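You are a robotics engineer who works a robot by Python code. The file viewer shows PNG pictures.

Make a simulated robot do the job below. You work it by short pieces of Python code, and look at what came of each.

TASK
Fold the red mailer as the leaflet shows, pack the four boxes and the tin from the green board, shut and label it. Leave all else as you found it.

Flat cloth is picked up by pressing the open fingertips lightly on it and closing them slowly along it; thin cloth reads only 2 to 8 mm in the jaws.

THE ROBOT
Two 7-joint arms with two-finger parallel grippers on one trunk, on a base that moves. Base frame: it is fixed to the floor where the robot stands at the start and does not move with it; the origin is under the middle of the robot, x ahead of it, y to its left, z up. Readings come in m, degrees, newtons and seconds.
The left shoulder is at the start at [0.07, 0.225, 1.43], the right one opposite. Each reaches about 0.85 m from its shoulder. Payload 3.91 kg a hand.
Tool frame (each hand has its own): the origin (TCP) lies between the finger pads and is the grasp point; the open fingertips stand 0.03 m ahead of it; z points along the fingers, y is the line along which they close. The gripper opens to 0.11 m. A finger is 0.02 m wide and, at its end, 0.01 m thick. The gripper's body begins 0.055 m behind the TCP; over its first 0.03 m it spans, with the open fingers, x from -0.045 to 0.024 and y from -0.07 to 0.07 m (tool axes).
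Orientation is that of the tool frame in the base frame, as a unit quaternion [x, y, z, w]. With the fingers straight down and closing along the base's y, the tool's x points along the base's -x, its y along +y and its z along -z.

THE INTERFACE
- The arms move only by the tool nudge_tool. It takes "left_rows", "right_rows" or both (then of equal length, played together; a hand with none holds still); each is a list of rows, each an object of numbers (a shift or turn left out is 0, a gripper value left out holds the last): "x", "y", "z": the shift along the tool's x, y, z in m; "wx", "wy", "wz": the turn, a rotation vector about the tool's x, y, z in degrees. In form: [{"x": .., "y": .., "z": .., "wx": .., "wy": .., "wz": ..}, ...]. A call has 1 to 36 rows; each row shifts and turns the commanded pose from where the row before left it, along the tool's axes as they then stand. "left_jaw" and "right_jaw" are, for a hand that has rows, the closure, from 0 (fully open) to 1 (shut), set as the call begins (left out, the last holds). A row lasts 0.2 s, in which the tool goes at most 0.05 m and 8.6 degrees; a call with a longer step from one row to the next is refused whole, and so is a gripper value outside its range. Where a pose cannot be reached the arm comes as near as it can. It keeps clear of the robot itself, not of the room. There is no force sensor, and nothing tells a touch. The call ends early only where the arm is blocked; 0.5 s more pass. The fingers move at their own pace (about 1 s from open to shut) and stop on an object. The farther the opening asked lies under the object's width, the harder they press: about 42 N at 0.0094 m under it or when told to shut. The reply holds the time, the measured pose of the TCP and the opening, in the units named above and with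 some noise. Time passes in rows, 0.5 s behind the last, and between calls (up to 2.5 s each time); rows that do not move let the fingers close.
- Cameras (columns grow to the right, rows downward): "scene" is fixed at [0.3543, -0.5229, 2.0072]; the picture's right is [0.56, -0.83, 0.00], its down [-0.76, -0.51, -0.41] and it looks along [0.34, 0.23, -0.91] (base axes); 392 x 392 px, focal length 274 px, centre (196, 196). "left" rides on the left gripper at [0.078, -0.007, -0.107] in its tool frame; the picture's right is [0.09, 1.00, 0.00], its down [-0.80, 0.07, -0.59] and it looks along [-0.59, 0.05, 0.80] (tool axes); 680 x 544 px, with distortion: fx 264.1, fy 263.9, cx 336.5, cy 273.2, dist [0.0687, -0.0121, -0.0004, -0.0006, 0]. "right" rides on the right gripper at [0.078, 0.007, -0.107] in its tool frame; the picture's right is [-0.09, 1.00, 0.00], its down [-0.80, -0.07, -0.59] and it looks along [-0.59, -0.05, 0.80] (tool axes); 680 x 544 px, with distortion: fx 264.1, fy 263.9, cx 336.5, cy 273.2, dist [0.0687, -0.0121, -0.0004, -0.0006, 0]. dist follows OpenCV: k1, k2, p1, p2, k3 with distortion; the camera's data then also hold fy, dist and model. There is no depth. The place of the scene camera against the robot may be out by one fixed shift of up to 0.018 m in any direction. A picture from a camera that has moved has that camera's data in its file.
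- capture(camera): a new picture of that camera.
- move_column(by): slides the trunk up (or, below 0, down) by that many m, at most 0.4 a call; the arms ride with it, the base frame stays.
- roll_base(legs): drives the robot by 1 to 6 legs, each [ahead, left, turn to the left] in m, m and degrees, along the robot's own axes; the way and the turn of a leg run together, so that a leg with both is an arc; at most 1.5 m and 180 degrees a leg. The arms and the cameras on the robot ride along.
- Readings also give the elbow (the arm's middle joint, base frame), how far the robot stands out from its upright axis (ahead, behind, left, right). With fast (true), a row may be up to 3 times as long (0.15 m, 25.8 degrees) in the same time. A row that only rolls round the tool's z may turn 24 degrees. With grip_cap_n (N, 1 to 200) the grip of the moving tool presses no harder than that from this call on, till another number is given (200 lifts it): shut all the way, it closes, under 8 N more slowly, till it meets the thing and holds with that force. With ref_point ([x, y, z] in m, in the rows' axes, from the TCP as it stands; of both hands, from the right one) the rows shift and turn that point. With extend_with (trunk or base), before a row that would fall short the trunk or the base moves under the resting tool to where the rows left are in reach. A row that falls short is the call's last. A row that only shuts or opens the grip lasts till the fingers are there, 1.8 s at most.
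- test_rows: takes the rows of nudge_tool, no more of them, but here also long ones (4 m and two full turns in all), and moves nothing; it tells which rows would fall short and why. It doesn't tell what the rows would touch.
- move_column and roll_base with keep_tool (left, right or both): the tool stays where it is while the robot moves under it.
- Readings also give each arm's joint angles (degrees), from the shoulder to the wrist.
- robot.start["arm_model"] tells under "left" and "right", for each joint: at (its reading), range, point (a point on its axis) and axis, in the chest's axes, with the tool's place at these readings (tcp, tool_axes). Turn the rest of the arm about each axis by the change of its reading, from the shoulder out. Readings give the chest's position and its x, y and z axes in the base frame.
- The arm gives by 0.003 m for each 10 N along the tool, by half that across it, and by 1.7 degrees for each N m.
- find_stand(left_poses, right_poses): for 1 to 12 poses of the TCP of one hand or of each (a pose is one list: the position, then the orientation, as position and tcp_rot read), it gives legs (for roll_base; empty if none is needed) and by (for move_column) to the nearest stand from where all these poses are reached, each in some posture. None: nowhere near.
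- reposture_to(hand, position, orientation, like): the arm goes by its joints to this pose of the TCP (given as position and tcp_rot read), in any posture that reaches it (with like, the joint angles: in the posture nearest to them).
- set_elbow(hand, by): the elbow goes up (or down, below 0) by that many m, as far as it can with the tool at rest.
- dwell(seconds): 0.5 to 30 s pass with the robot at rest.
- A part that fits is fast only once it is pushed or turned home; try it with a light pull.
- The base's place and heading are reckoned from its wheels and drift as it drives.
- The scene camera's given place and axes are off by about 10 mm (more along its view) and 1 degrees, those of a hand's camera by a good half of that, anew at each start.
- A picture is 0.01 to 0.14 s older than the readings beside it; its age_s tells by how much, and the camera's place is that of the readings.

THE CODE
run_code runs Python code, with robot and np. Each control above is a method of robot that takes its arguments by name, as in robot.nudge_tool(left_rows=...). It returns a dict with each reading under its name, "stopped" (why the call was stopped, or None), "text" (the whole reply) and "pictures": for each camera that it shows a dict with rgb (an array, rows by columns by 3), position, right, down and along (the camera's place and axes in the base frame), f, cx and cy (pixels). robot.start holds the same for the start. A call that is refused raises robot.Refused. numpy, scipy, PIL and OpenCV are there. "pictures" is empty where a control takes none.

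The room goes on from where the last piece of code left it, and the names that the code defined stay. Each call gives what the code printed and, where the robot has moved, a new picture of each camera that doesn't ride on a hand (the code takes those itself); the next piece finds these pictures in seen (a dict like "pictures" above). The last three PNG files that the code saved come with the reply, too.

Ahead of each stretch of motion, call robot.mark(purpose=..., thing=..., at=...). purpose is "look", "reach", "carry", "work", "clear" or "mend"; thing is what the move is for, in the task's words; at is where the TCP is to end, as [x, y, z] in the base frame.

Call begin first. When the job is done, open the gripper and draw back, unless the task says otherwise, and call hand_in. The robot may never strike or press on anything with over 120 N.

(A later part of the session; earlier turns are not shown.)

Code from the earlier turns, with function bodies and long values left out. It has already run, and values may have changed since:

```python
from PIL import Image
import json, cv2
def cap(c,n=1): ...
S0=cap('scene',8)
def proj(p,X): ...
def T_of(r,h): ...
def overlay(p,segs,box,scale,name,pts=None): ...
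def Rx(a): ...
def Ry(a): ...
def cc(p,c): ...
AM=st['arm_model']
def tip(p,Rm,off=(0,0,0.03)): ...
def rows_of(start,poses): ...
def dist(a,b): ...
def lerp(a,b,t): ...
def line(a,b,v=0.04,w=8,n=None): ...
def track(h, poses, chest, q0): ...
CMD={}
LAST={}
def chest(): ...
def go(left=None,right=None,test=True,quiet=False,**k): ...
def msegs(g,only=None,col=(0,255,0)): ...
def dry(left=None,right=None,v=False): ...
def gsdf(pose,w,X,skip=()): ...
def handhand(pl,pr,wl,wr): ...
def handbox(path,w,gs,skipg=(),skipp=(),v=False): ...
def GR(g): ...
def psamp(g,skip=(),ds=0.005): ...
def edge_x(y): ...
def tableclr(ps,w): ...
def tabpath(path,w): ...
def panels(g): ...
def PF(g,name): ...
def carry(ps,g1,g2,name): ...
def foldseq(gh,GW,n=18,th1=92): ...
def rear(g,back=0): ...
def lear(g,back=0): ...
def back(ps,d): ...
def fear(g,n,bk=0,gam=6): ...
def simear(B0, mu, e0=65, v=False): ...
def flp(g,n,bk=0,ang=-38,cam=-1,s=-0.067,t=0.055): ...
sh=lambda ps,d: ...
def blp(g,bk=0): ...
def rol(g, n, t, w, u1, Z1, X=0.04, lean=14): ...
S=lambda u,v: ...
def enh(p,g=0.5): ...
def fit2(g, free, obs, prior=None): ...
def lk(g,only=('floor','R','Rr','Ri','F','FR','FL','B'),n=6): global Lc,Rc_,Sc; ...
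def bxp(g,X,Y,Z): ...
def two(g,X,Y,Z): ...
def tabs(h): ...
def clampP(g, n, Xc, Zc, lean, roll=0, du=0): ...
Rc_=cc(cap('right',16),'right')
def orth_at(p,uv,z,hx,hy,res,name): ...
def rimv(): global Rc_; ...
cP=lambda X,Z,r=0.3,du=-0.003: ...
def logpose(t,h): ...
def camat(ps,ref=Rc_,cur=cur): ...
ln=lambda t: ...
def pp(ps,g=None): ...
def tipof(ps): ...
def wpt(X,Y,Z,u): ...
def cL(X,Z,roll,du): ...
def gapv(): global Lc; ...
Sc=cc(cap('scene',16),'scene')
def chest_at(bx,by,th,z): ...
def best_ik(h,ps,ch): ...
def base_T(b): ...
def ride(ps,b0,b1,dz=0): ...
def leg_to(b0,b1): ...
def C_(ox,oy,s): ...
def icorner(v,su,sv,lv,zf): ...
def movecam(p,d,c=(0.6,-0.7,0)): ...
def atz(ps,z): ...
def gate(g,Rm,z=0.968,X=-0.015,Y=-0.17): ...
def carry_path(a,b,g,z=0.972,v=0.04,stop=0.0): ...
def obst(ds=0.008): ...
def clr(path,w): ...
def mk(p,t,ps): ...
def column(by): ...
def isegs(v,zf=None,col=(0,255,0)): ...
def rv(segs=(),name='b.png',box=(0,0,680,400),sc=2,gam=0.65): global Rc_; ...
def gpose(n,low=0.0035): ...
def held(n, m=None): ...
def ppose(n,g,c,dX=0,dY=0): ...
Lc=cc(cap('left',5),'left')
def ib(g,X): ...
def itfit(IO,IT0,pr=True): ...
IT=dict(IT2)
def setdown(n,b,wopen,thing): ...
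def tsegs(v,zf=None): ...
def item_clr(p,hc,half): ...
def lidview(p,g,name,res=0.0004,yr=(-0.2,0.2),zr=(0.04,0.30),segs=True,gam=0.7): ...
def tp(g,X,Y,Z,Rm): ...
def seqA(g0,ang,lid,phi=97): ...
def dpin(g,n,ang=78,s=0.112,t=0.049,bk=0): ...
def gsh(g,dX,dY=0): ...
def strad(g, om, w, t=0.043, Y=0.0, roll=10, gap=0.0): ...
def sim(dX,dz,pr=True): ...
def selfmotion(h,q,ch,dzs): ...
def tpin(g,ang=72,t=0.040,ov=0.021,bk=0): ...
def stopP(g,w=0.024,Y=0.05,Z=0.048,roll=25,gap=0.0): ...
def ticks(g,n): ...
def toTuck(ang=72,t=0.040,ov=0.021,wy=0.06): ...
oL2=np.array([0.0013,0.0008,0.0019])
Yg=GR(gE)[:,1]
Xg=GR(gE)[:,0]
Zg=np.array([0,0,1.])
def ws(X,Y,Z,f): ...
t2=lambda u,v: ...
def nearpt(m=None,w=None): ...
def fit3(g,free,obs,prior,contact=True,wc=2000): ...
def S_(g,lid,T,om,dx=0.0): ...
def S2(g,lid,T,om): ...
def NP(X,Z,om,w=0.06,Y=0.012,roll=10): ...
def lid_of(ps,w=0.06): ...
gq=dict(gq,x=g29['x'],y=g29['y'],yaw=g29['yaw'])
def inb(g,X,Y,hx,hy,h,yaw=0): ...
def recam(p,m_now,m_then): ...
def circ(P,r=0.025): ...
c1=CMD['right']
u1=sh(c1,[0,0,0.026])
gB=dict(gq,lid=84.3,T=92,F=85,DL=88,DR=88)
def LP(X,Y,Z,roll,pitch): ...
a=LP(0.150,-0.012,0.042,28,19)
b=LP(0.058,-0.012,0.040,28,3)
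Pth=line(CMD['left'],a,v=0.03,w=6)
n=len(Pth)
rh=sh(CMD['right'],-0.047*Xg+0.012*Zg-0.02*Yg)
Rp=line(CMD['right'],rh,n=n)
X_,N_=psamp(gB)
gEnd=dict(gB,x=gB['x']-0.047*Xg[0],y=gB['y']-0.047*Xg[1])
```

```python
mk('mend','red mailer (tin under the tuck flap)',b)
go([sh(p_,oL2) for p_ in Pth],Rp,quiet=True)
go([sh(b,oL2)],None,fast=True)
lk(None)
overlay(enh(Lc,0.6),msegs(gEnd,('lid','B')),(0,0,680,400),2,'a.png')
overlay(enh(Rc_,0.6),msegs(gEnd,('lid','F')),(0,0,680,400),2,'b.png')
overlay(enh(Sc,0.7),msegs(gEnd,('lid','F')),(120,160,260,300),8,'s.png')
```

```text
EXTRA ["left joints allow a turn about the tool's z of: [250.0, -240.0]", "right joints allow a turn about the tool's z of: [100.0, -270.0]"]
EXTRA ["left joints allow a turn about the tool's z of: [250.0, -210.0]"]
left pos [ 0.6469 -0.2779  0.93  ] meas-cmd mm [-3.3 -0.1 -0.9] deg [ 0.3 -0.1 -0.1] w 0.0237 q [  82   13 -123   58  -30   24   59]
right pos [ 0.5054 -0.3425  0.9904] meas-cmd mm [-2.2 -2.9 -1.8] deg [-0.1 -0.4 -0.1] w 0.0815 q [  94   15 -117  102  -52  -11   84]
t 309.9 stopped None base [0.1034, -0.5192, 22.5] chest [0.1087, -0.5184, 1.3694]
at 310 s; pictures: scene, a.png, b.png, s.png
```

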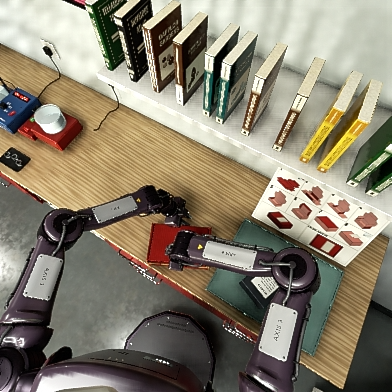

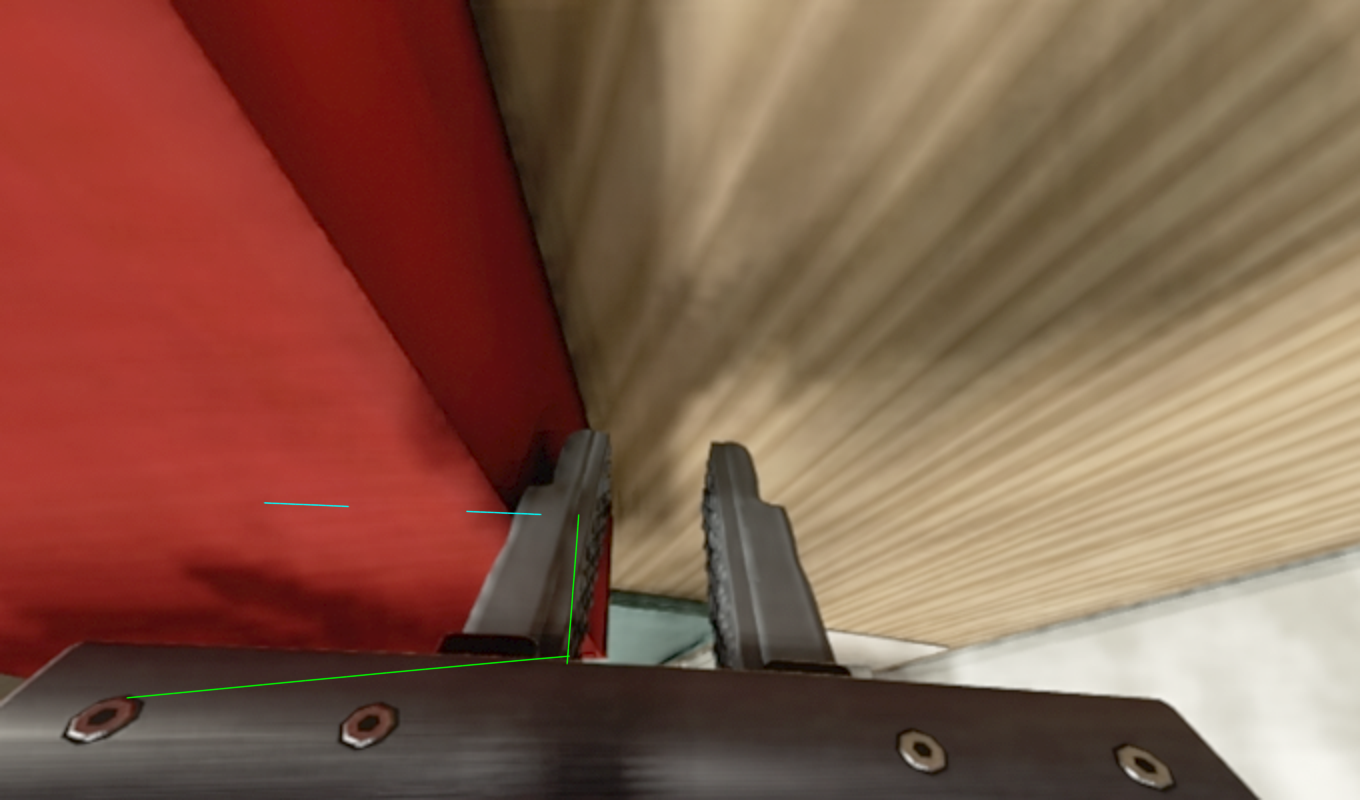

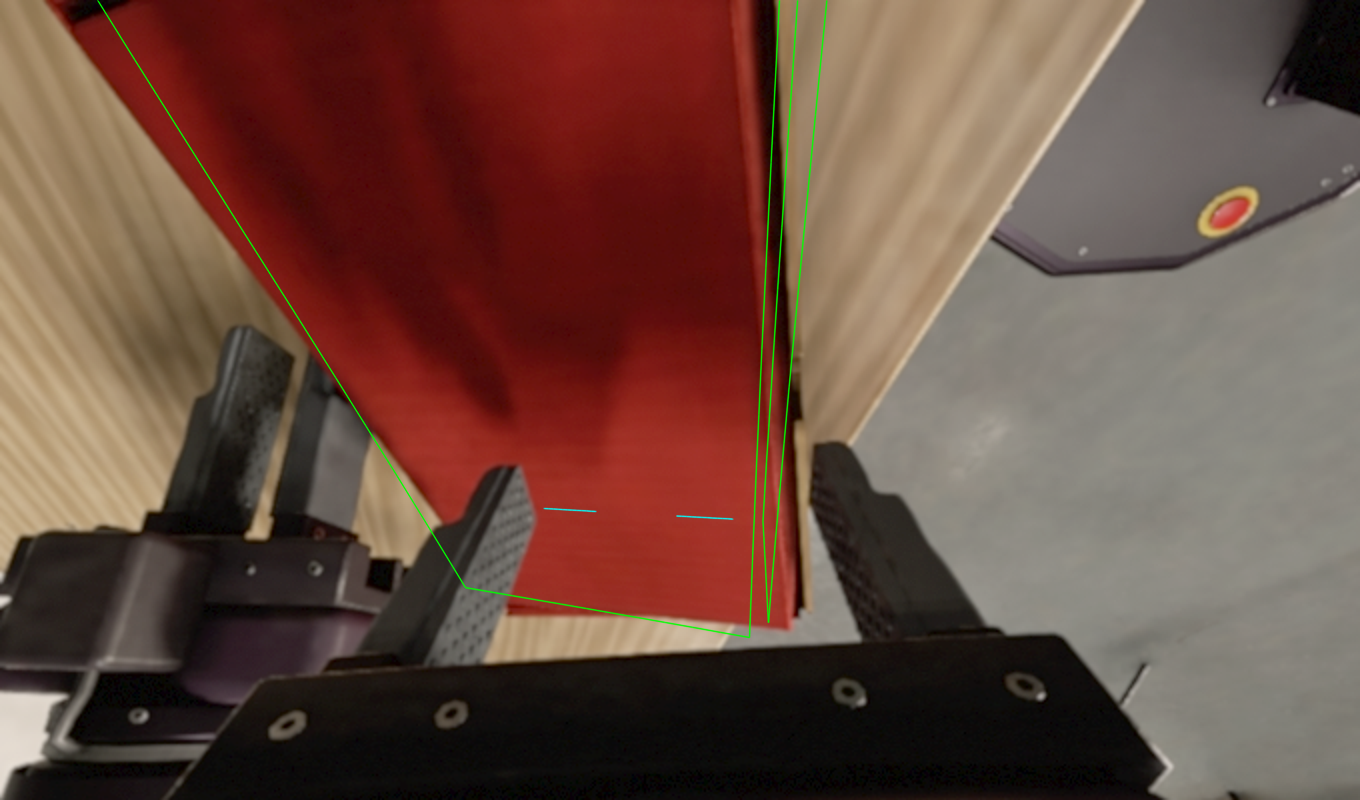

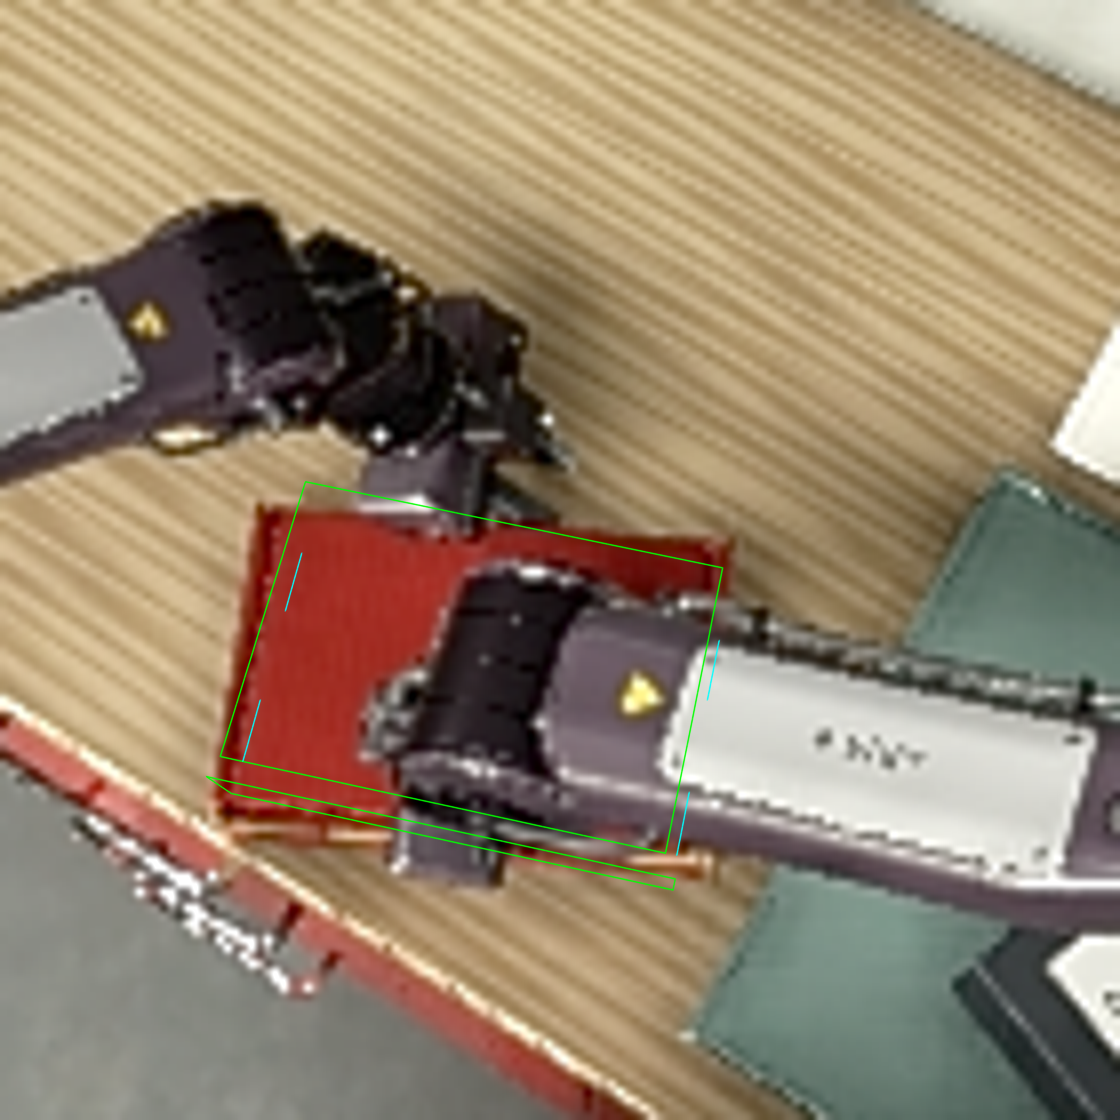

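```python
overlay(enh(Rc_,0.6),[],(340,0,460,340),3.5,'b.png')
obs=[]
for u,v in ((75,35),(250,265),(440,520)): obs.append((Rc_,'lid',None,0,-0.0027,*t2(u,v)))
for u,v in ((748,0),(773,350),(792,625)): obs.append((Rc_,'T',None,0,-0.0027,*t2(u,v)))
for u,v in ((776,0),(795,425),(803,608)): obs.append((Rc_,'F',None,'Hf',0,*t2(u,v)))
obs.append((Rc_,'lid',-0.1045,0,-0.0027,*t2(76,32)))
obs.append((Rc_,'lid',0.1045,'dl',-0.0027,*t2(790,628)))
for u,v in ((143,0),(330,240),(512,510)): obs.append((Lc,'lid',None,0,-0.0027,*t2(u,v)))
for u,v in ((470,0),(530,220),(585,420)): obs.append((Lc,'B',None,0,-0.0027,*t2(u,v)))
g30=fit3(dict(gEnd,yaw=29),['x','y','yaw','F','B'],obs,{'x':0.02,'y':0.02,'yaw':5,'B':2},contact=False)
overlay(enh(Rc_,0.6),msegs(g30,('lid','F','Lr','Rr')),(0,0,680,400),2,'a.png')
overlay(enh(Sc,0.7),msegs(g30,('lid','F')),(120,160,260,300),8,'s.png')
print(pp(T_of(LAST,'left'),g30)); print(pp(T_of(LAST,'right'),g30)); print(ib(g30,nearpt()))
```

```text
{'x': 0.5505, 'y': -0.3173, 'yaw': 28.7192, 'F': 85.5345, 'B': 91.0148} res [-0.6 -1.5 -1.2 -1.3 -2.6 -1.9  1.3 -1.3 -1.2 -1.6  1.  -2.3  1.  -3.   7.   7.1 -1.4 -1.  -0.2 -0.2  0.1 -0.1  0.5] shift [-0.0533  0.0025  0.    ] finger [array([ 0.0181, -0.0133, -0.0149]), array([-0.0002, -0.0101, -0.0165])]
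tcp [ 0.103 -0.012  0.068] tip [ 0.103 -0.026  0.041] z [-0.   -0.47 -0.88] x [ 0.11  0.88 -0.47] y [ 0.99 -0.1   0.05]
tcp [-0.052 -0.     0.128] tip [-0.046  0.004  0.099] z [ 0.2   0.15 -0.97] x [-0.09 -0.98 -0.17] y [-0.98  0.12 -0.18]
[[-0.0847  0.0181  0.0931]
 [-0.0864 -0.0002  0.09  ]]
at 310 s; pictures: b.png, a.png, s.png
```

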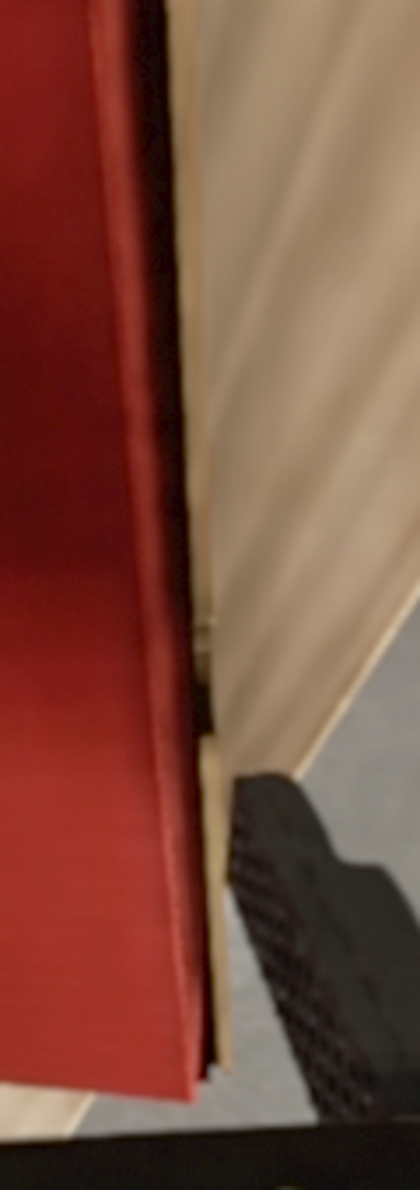

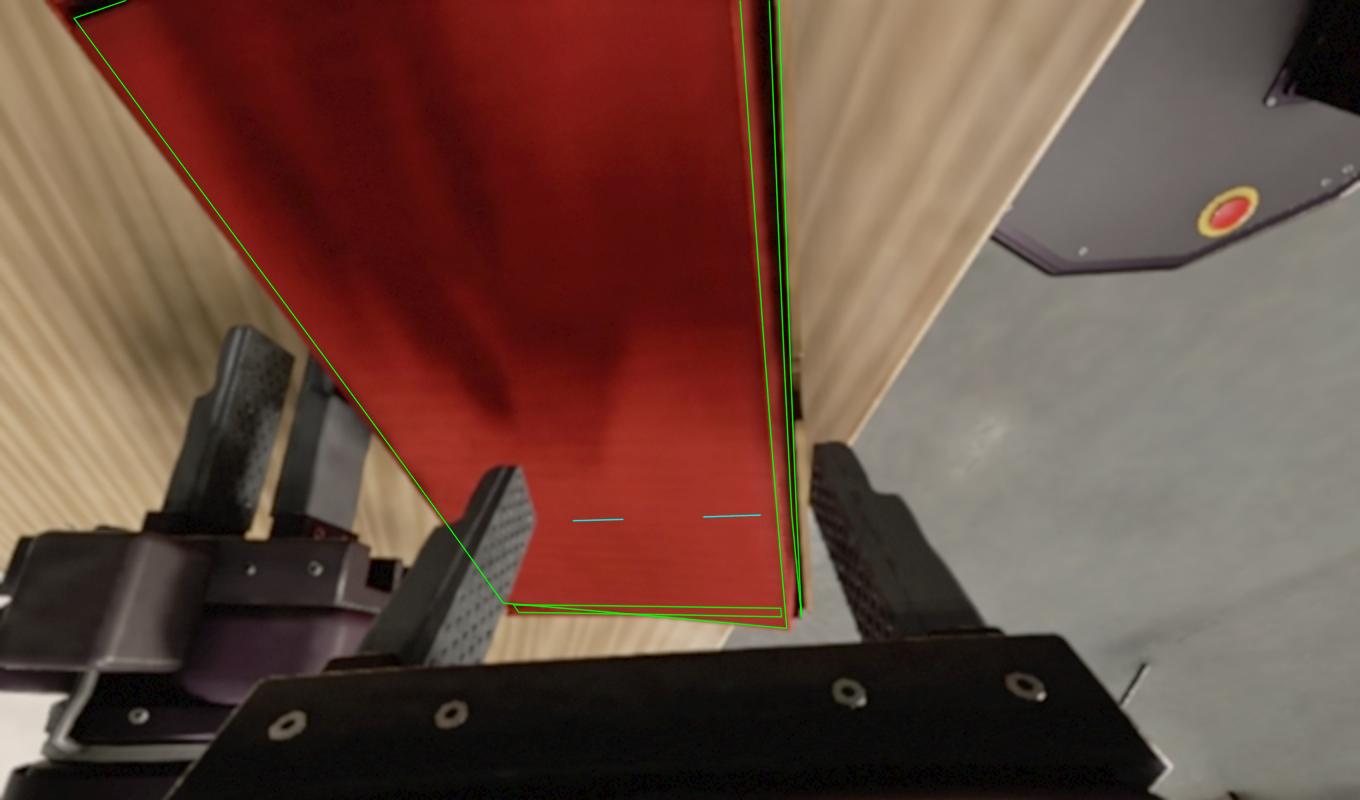

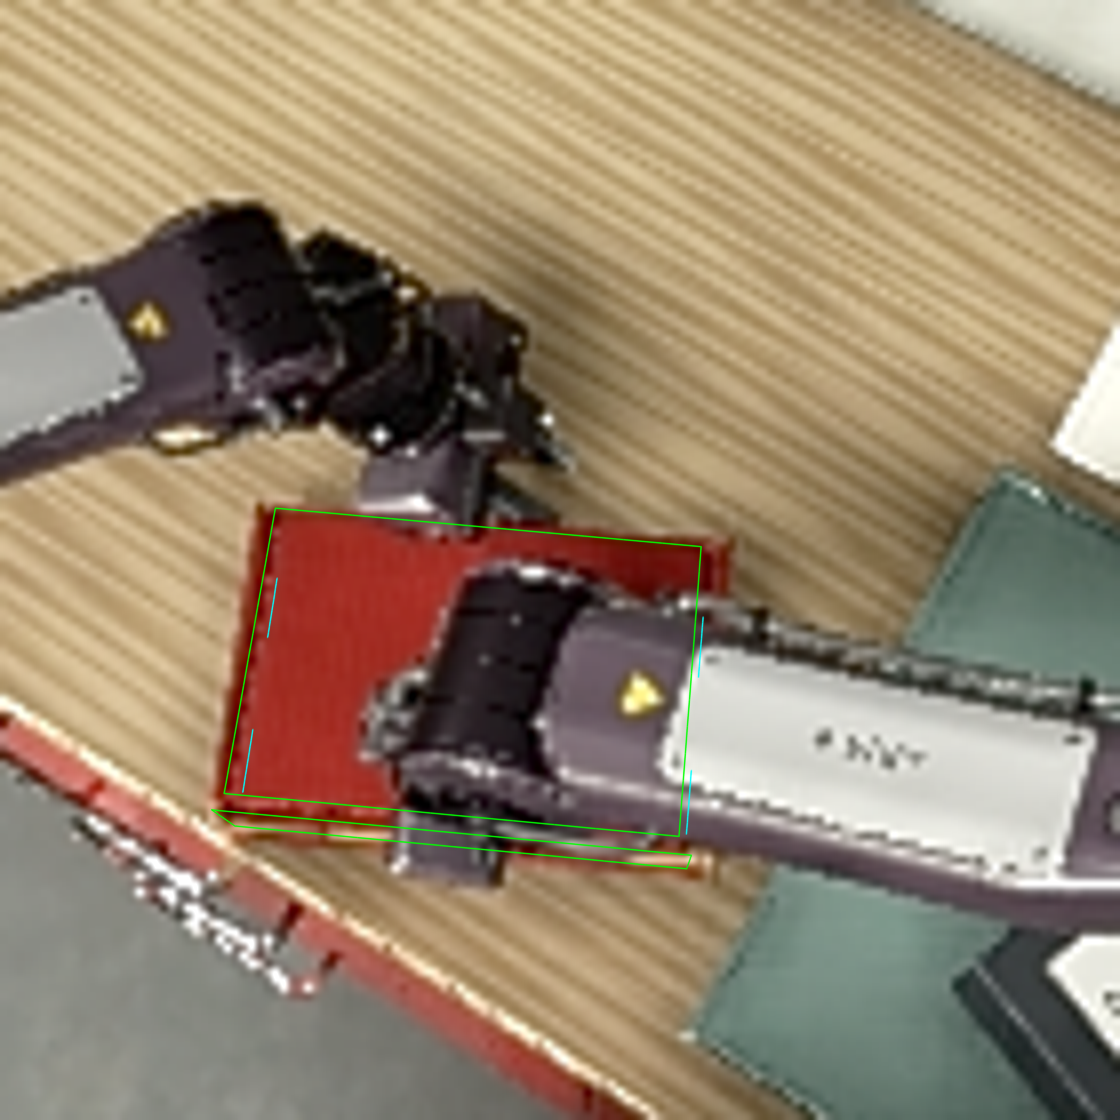

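```python
gq=dict(g30); Xg=GR(gq)[:,0]; Yg=GR(gq)[:,1]
def NP(X,Z,om,w=0.082,Y=-0.02,roll=10):
    o=np.radians(om); z=-np.array([np.cos(o),0,np.sin(o)]); x=np.array([0,-1.,0]); y=np.cross(z,x)
    M=GR(gq)@np.c_[x,y,z]@Ry(-roll); near=M[:,1]*np.sign(-M[:,1]@Xg)
    return (bxp(gq,X,Y,Z)-near*w/2-0.03*M[:,2]-0.0093*M[:,0],M)
oS=np.array([0.0022,0.0029,0.0015])
Rl=[sh(NP(*s),oS) for s in ((-0.092,0.078,100),(-0.093,0.064,100),(-0.093,0.057,100),(-0.093,0.0505,100))]
print([lid_of(sh(p_,-oS),0.082) for p_ in Rl]); dry(None,Rl); handhand([CMD['left']],Rl,0.024,0.082)
mk('work','red mailer lid',Rl[-1])
go(None,Rl)
print(lid_of(T_of(LAST,'right'),0.082),ib(gq,nearpt()))
lk(None)
overlay(enh(Lc,0.6),[],(0,0,680,400),2,'a.png')
overlay(enh(Rc_,0.6),[],(0,0,680,400),2,'b.png')
overlay(enh(Sc,0.7),[],(120,160,260,300),8,'s.png')
```

```text
[(73.0, 0.0879), (82.2, 0.086), (86.9, 0.0854), (91.2, 0.0854)]
every row is in reach
right 4 end [  90.   16. -122.   98.  -46.  -11.   72.    0.] min [  90.   16. -122.   98.  -49.  -11.   72.    0.] max [  93.   18. -120.  101.  -46.   -9.   74.    0.]
hands (np.float64(0.049), 0, 'body', 'fin')
EXTRA ["right joints allow a turn about the tool's z of: [120.0, -260.0]"]
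left pos [ 0.6471 -0.2784  0.9303] meas-cmd mm [-3.1 -0.6 -0.6] deg [ 0.3 -0.1 -0.1] w 0.0237 q [  81   12 -123   57  -30   25   58]
right pos [ 0.508  -0.3607  0.9522] meas-cmd mm [-1.5 -4.3 -0.1] deg [ 0.  -0.4 -0.2] w 0.0816 q [  89   17 -122   99  -46  -13   72]
t 311.1 stopped None base [0.1035, -0.5193, 22.4] chest [0.1089, -0.5178, 1.3751]
(90.1, 0.0853) [[-0.0932 -0.0033  0.0548]
 [-0.0926 -0.0216  0.0517]]
at 311 s; pictures: scene, a.png, b.png, s.png
```

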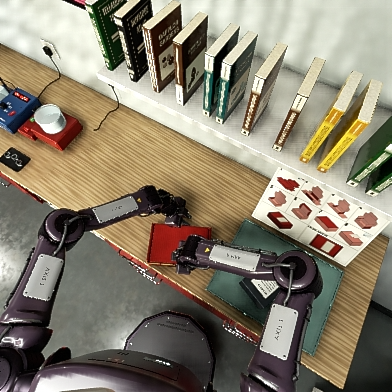

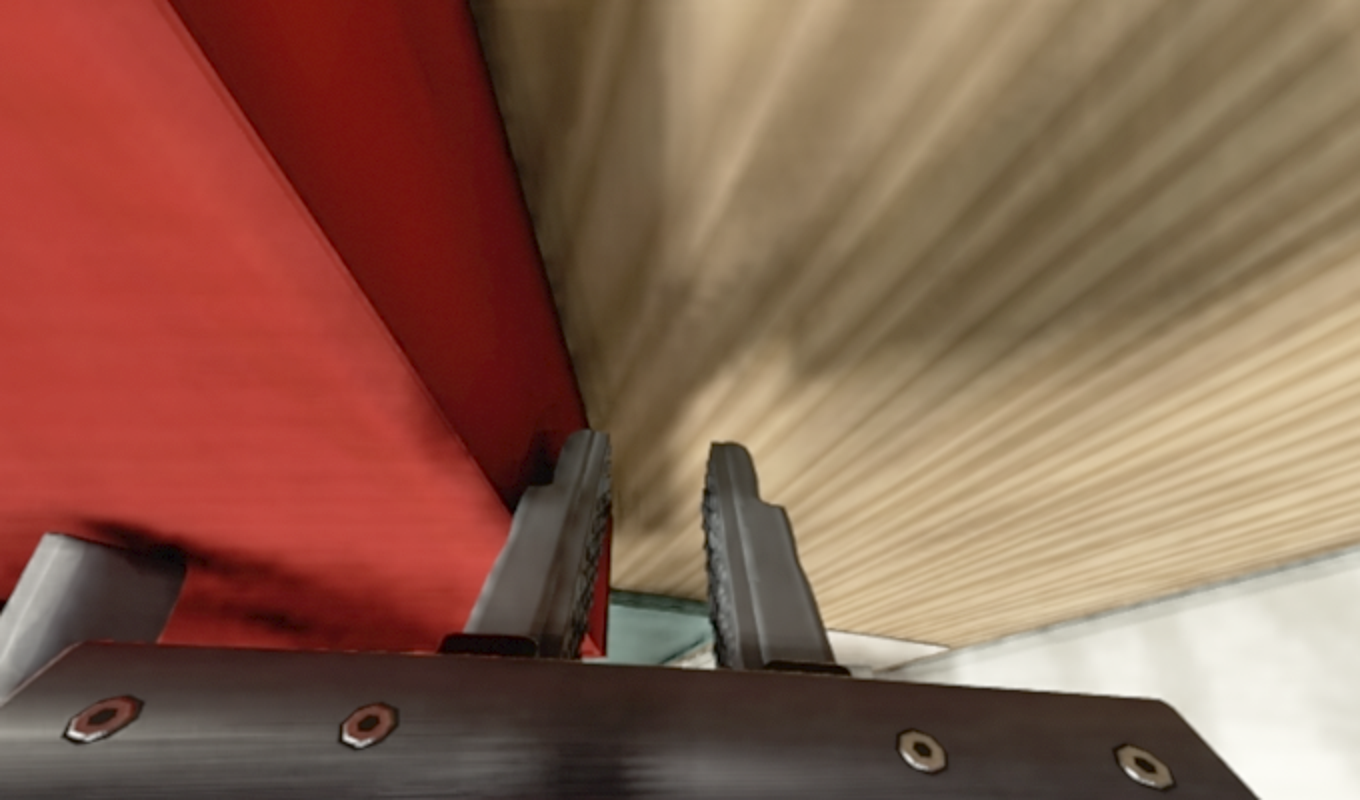

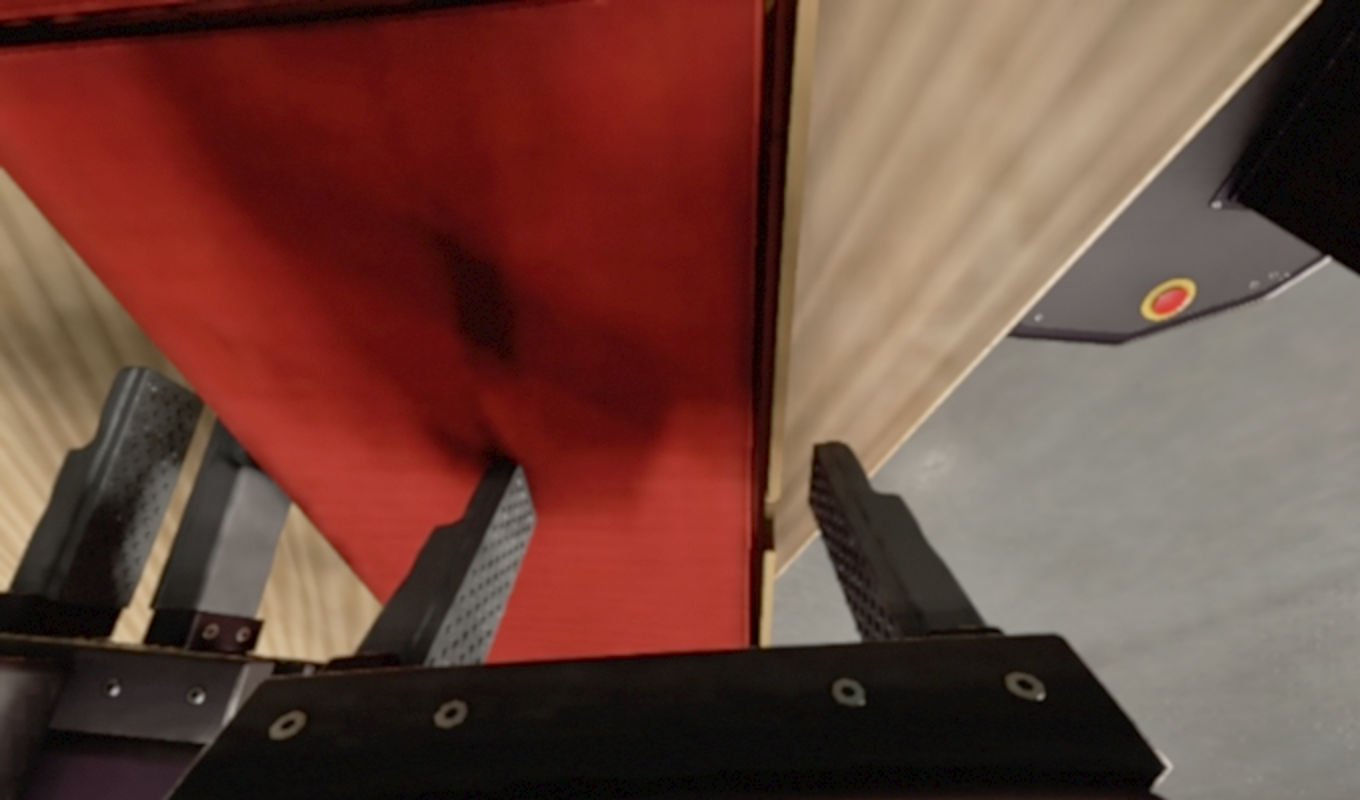

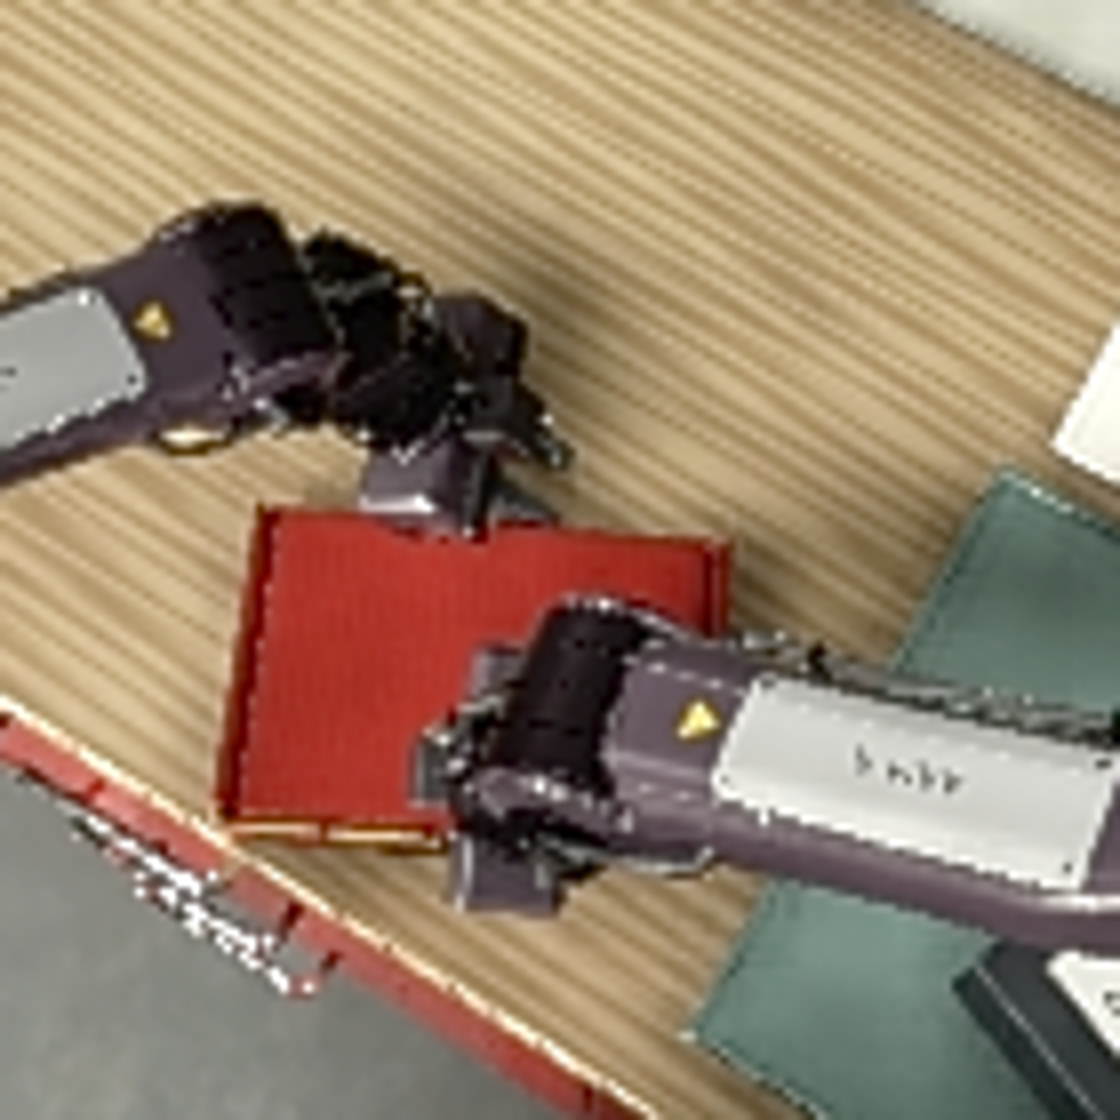

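```python
lab=IT['label']; Pl=np.array([lab[0],lab[1],lab[5]])
names=[k for k,v in dict(globals()).items() if isinstance(v,dict) and 'rgb' in v and v['rgb'].shape[1]==680]
vis=[]
for nm in names:
    p_=globals()[nm]; uv=proj(p_,Pl)[0]; d=np.linalg.norm(np.array(p_['position'])-Pl)
    if 0<uv[0]<680 and 0<uv[1]<340: vis.append((round(d,3),nm,uv.round(0).tolist(),np.round(p_['position'],3).tolist()))
for v in sorted(vis): print(v)
print(np.array(AM['right']['range']).tolist())
Ss=cc(cap('scene',8),'scene'); overlay(enh(Ss,0.8),[],(220,230,340,350),8,'s.png')
ims=[enh(globals()[v[1]],0.6)['rgb'][:400] for v in sorted(vis)[:4]]
while len(ims)<4: ims.append(ims[-1]*0)
Image.fromarray(np.vstack([np.hstack(ims[:2]),np.hstack(ims[2:])])).save('a.png')
```

```text
(np.float64(0.333), 'RA', [336.0, 326.0], [0.422, -0.529, 1.162])
[[-66.0, 170.0], [-23.0, 147.0], [-147.0, 147.0], [2.0, 144.0], [-84.0, 84.0], [-115.0, 115.0], [-172.0, 172.0]]
at 311 s; pictures: s.png, a.png
```

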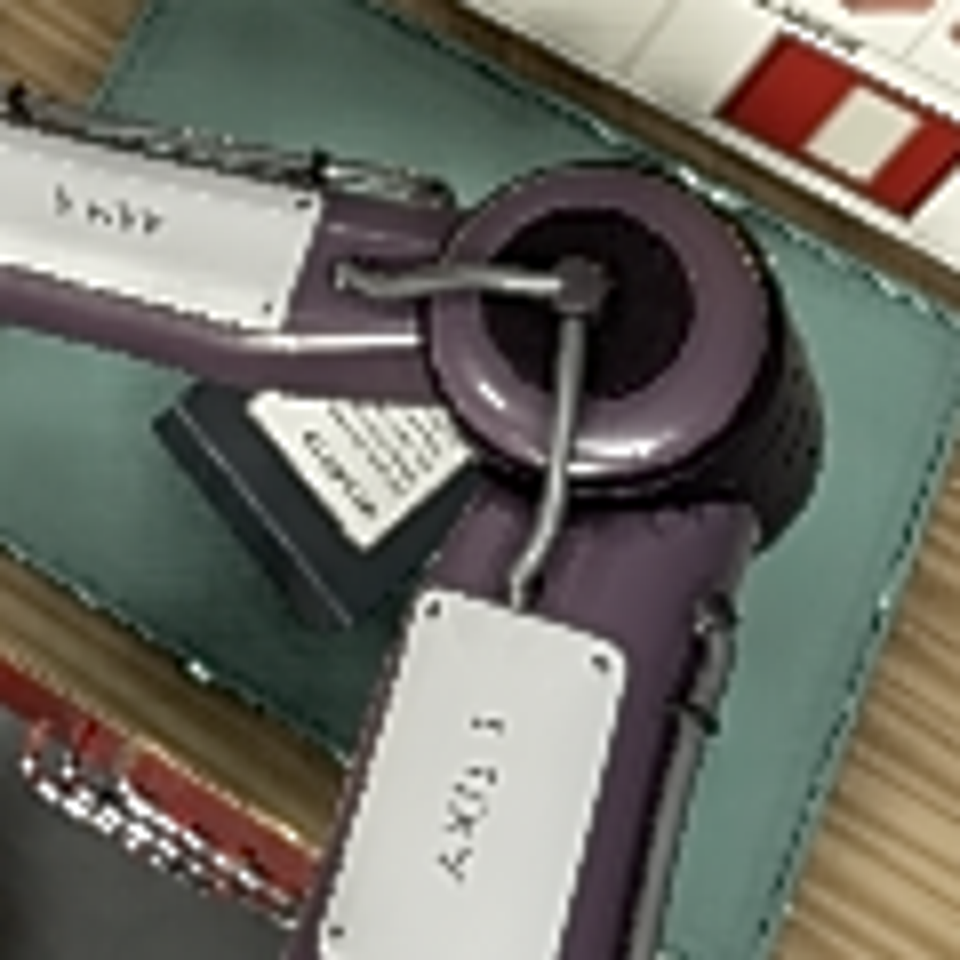

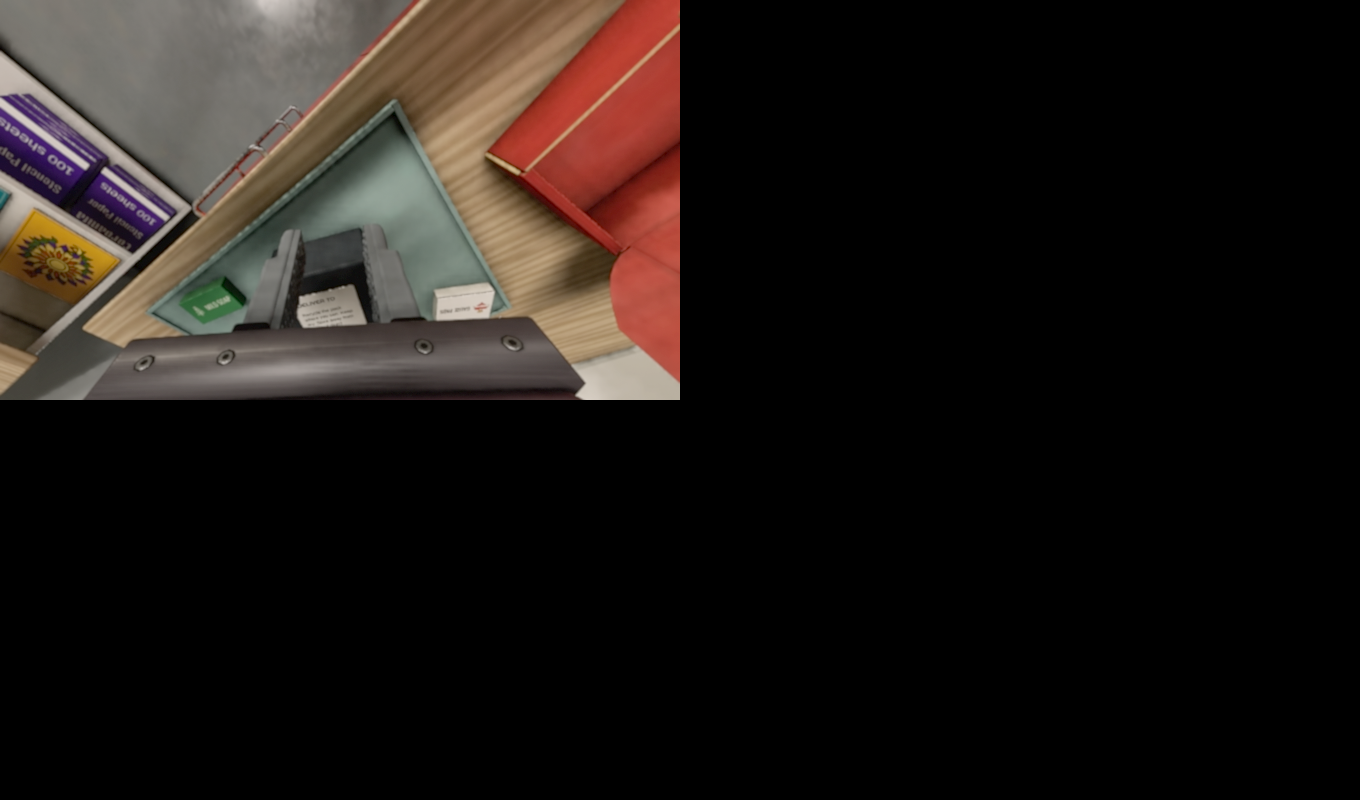

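```python
nm_=['RC','RD_','RE','RF','RG_','RH','RI','RJ','RK']
ims=[cv2.resize(enh(globals()[v],0.6)['rgb'][:340],(510,255)) for v in nm_]
Image.fromarray(np.vstack([np.hstack(ims[i:i+3]) for i in (0,3,6)])).save('a.png')
overlay(enh(S0,0.9),[],(245,160,375,260),9,'s.png')
overlay(enh(S0,0.8),[],(235,255,315,325),12,'b.png')
```

```text
at 311 s; pictures: a.png, s.png, b.png
```

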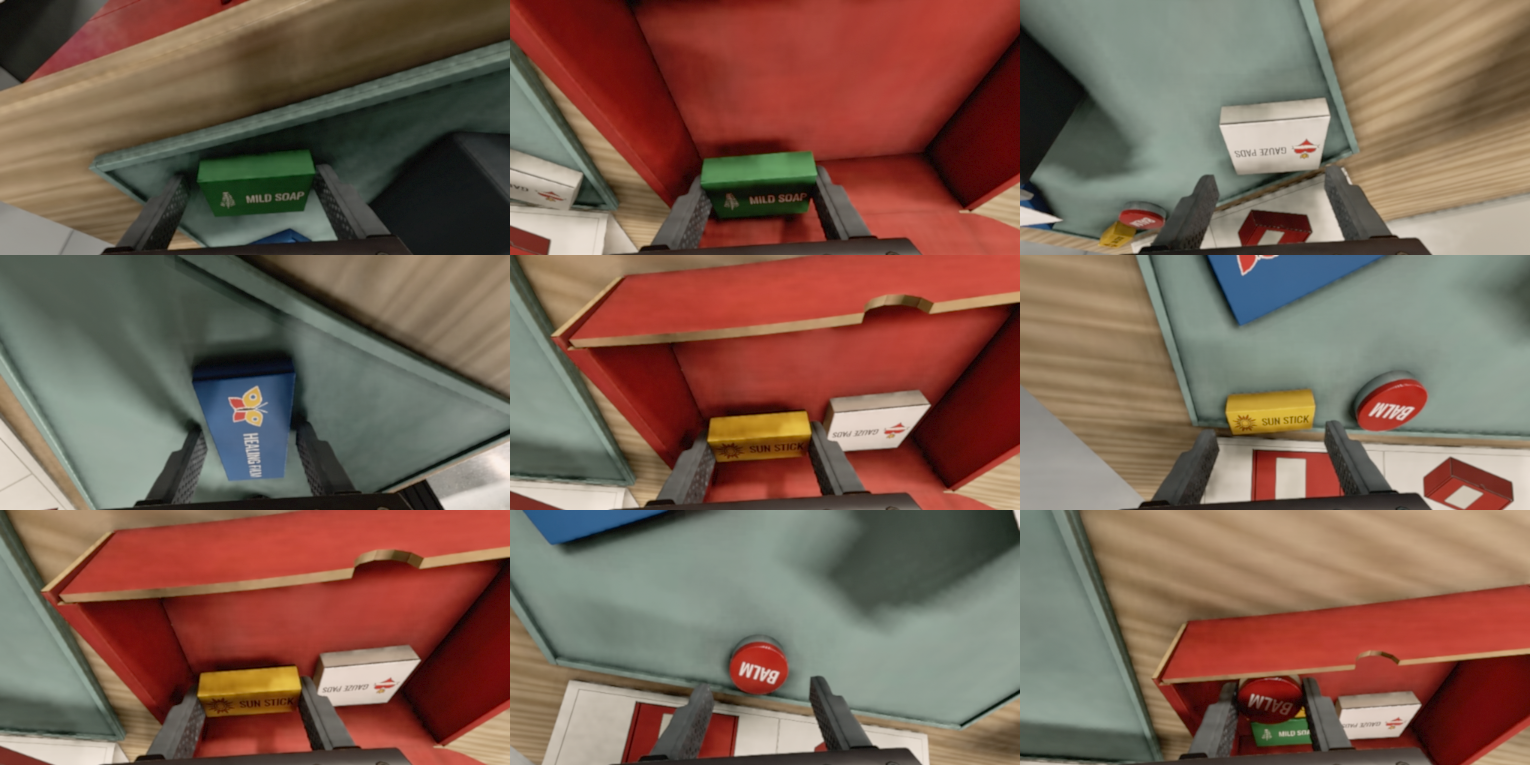

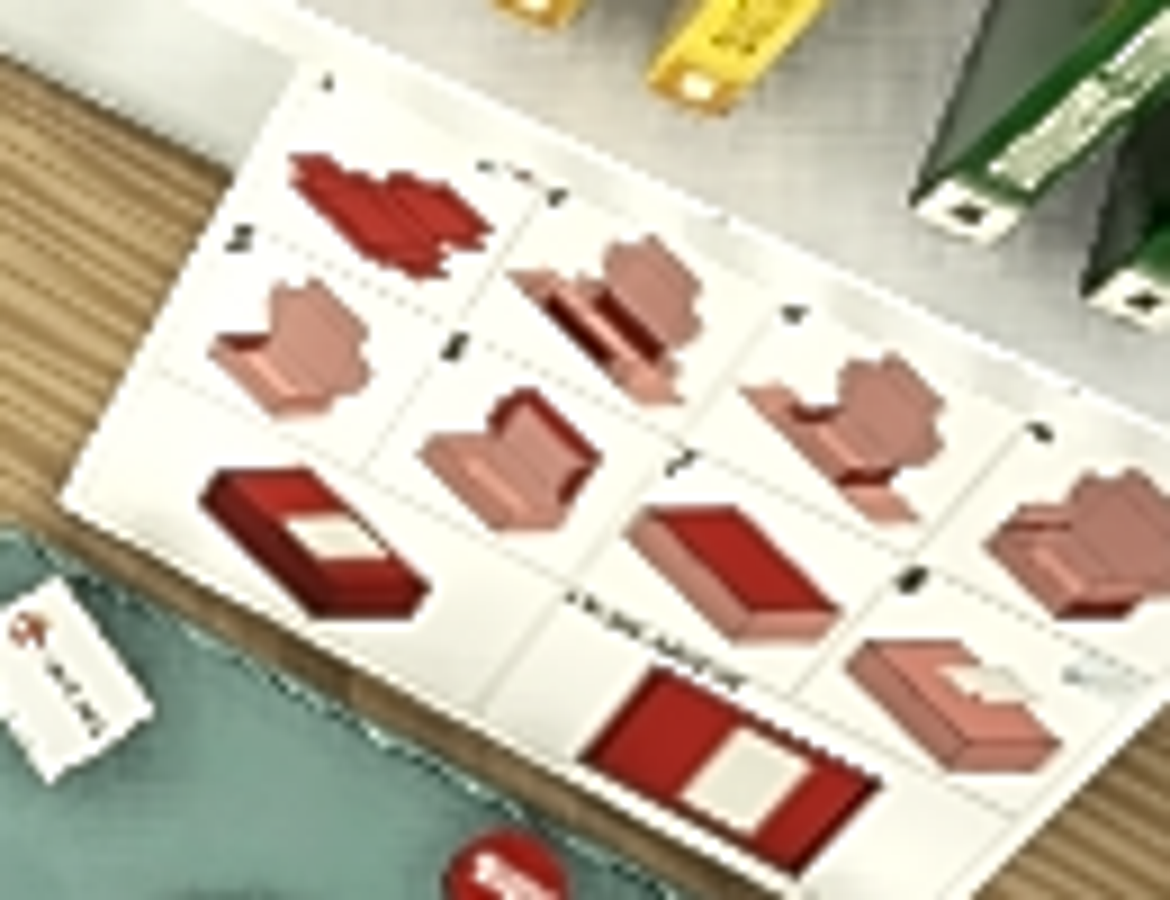

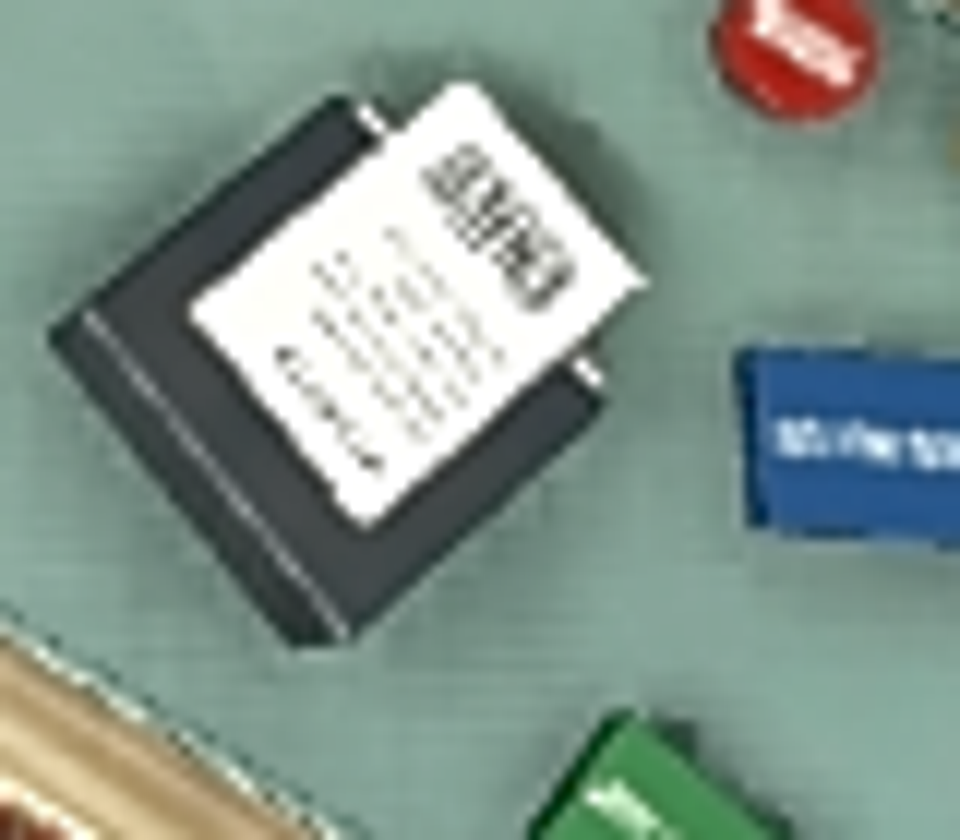

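```python
dX=0.025
cL=CMD['left']; cR=CMD['right']
L_=line(cL,sh(cL,dX*Xg),n=3); L_=L_+[L_[-1]]*3
R_=[sh(cR,d*Xg+0.004*Zg) for d in (0.004,0.015,0.028,0.038,0.043,0.0455)]
dry(L_,R_); handhand(L_,R_,0.024,0.082)
mk('work','red mailer front wall',R_[-1])
go(L_,R_)
gq=dict(gq,x=gq['x']+dX*Xg[0],y=gq['y']+dX*Xg[1],lid=90,T=90,F=90,B=90)
print(lid_of(T_of(LAST,'right'),0.082),ib(gq,nearpt()),pp(T_of(LAST,'left'),gq))
lk(None)
overlay(enh(Lc,0.6),[],(0,0,680,400),2,'a.png')
overlay(enh(Rc_,0.6),[],(0,0,680,400),2,'b.png')
overlay(enh(Sc,0.7),msegs(gq,('lid','F')),(120,160,260,300),8,'s.png')
```

```text
every row is in reach
left 6 end [  79.    7. -125.   44.  -30.   32.   57.    0.] min [  79.    7. -125.   44.  -30.   28.   57.    0.] max [  81.   10. -124.   51.  -30.   32.   58.    0.]
right 6 end [  89.   14. -121.   89.  -46.   -5.   67.    0.] min [  89.   14. -121.   89.  -46.  -11.   67.    0.] max [  90.   16. -121.   97.  -46.   -5.   71.    0.]
hands (np.float64(0.033), 5, 'body', 'fin')
EXTRA ["left joints allow a turn about the tool's z of: [250.0, -230.0]", "right joints allow a turn about the tool's z of: [140.0, -260.0]"]
left pos [ 0.6704 -0.2654  0.9302] meas-cmd mm [-1.8  0.4 -0.7] deg [ 0.3 -0.3 -0.2] w 0.0232 q [  80    8 -124   46  -30   30   57]
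right pos [ 0.5448 -0.3392  0.9562] meas-cmd mm [-4.6 -4.7 -0.1] deg [-0.5  0.2  0.1] w 0.0824 q [  89   15 -120   90  -47   -6   67]
t 312.5 stopped None base [0.1035, -0.5192, 22.5] chest [0.11, -0.5191, 1.3763]
(88.6, 0.0693) [[-0.0765 -0.0023  0.0592]
 [-0.076  -0.0207  0.0562]] tcp [ 0.105 -0.012  0.068] tip [ 0.105 -0.026  0.041] z [ 0.   -0.47 -0.88] x [ 0.11  0.88 -0.47] y [ 0.99 -0.1   0.05]
at 313 s; pictures: scene, a.png, b.png, s.png
```

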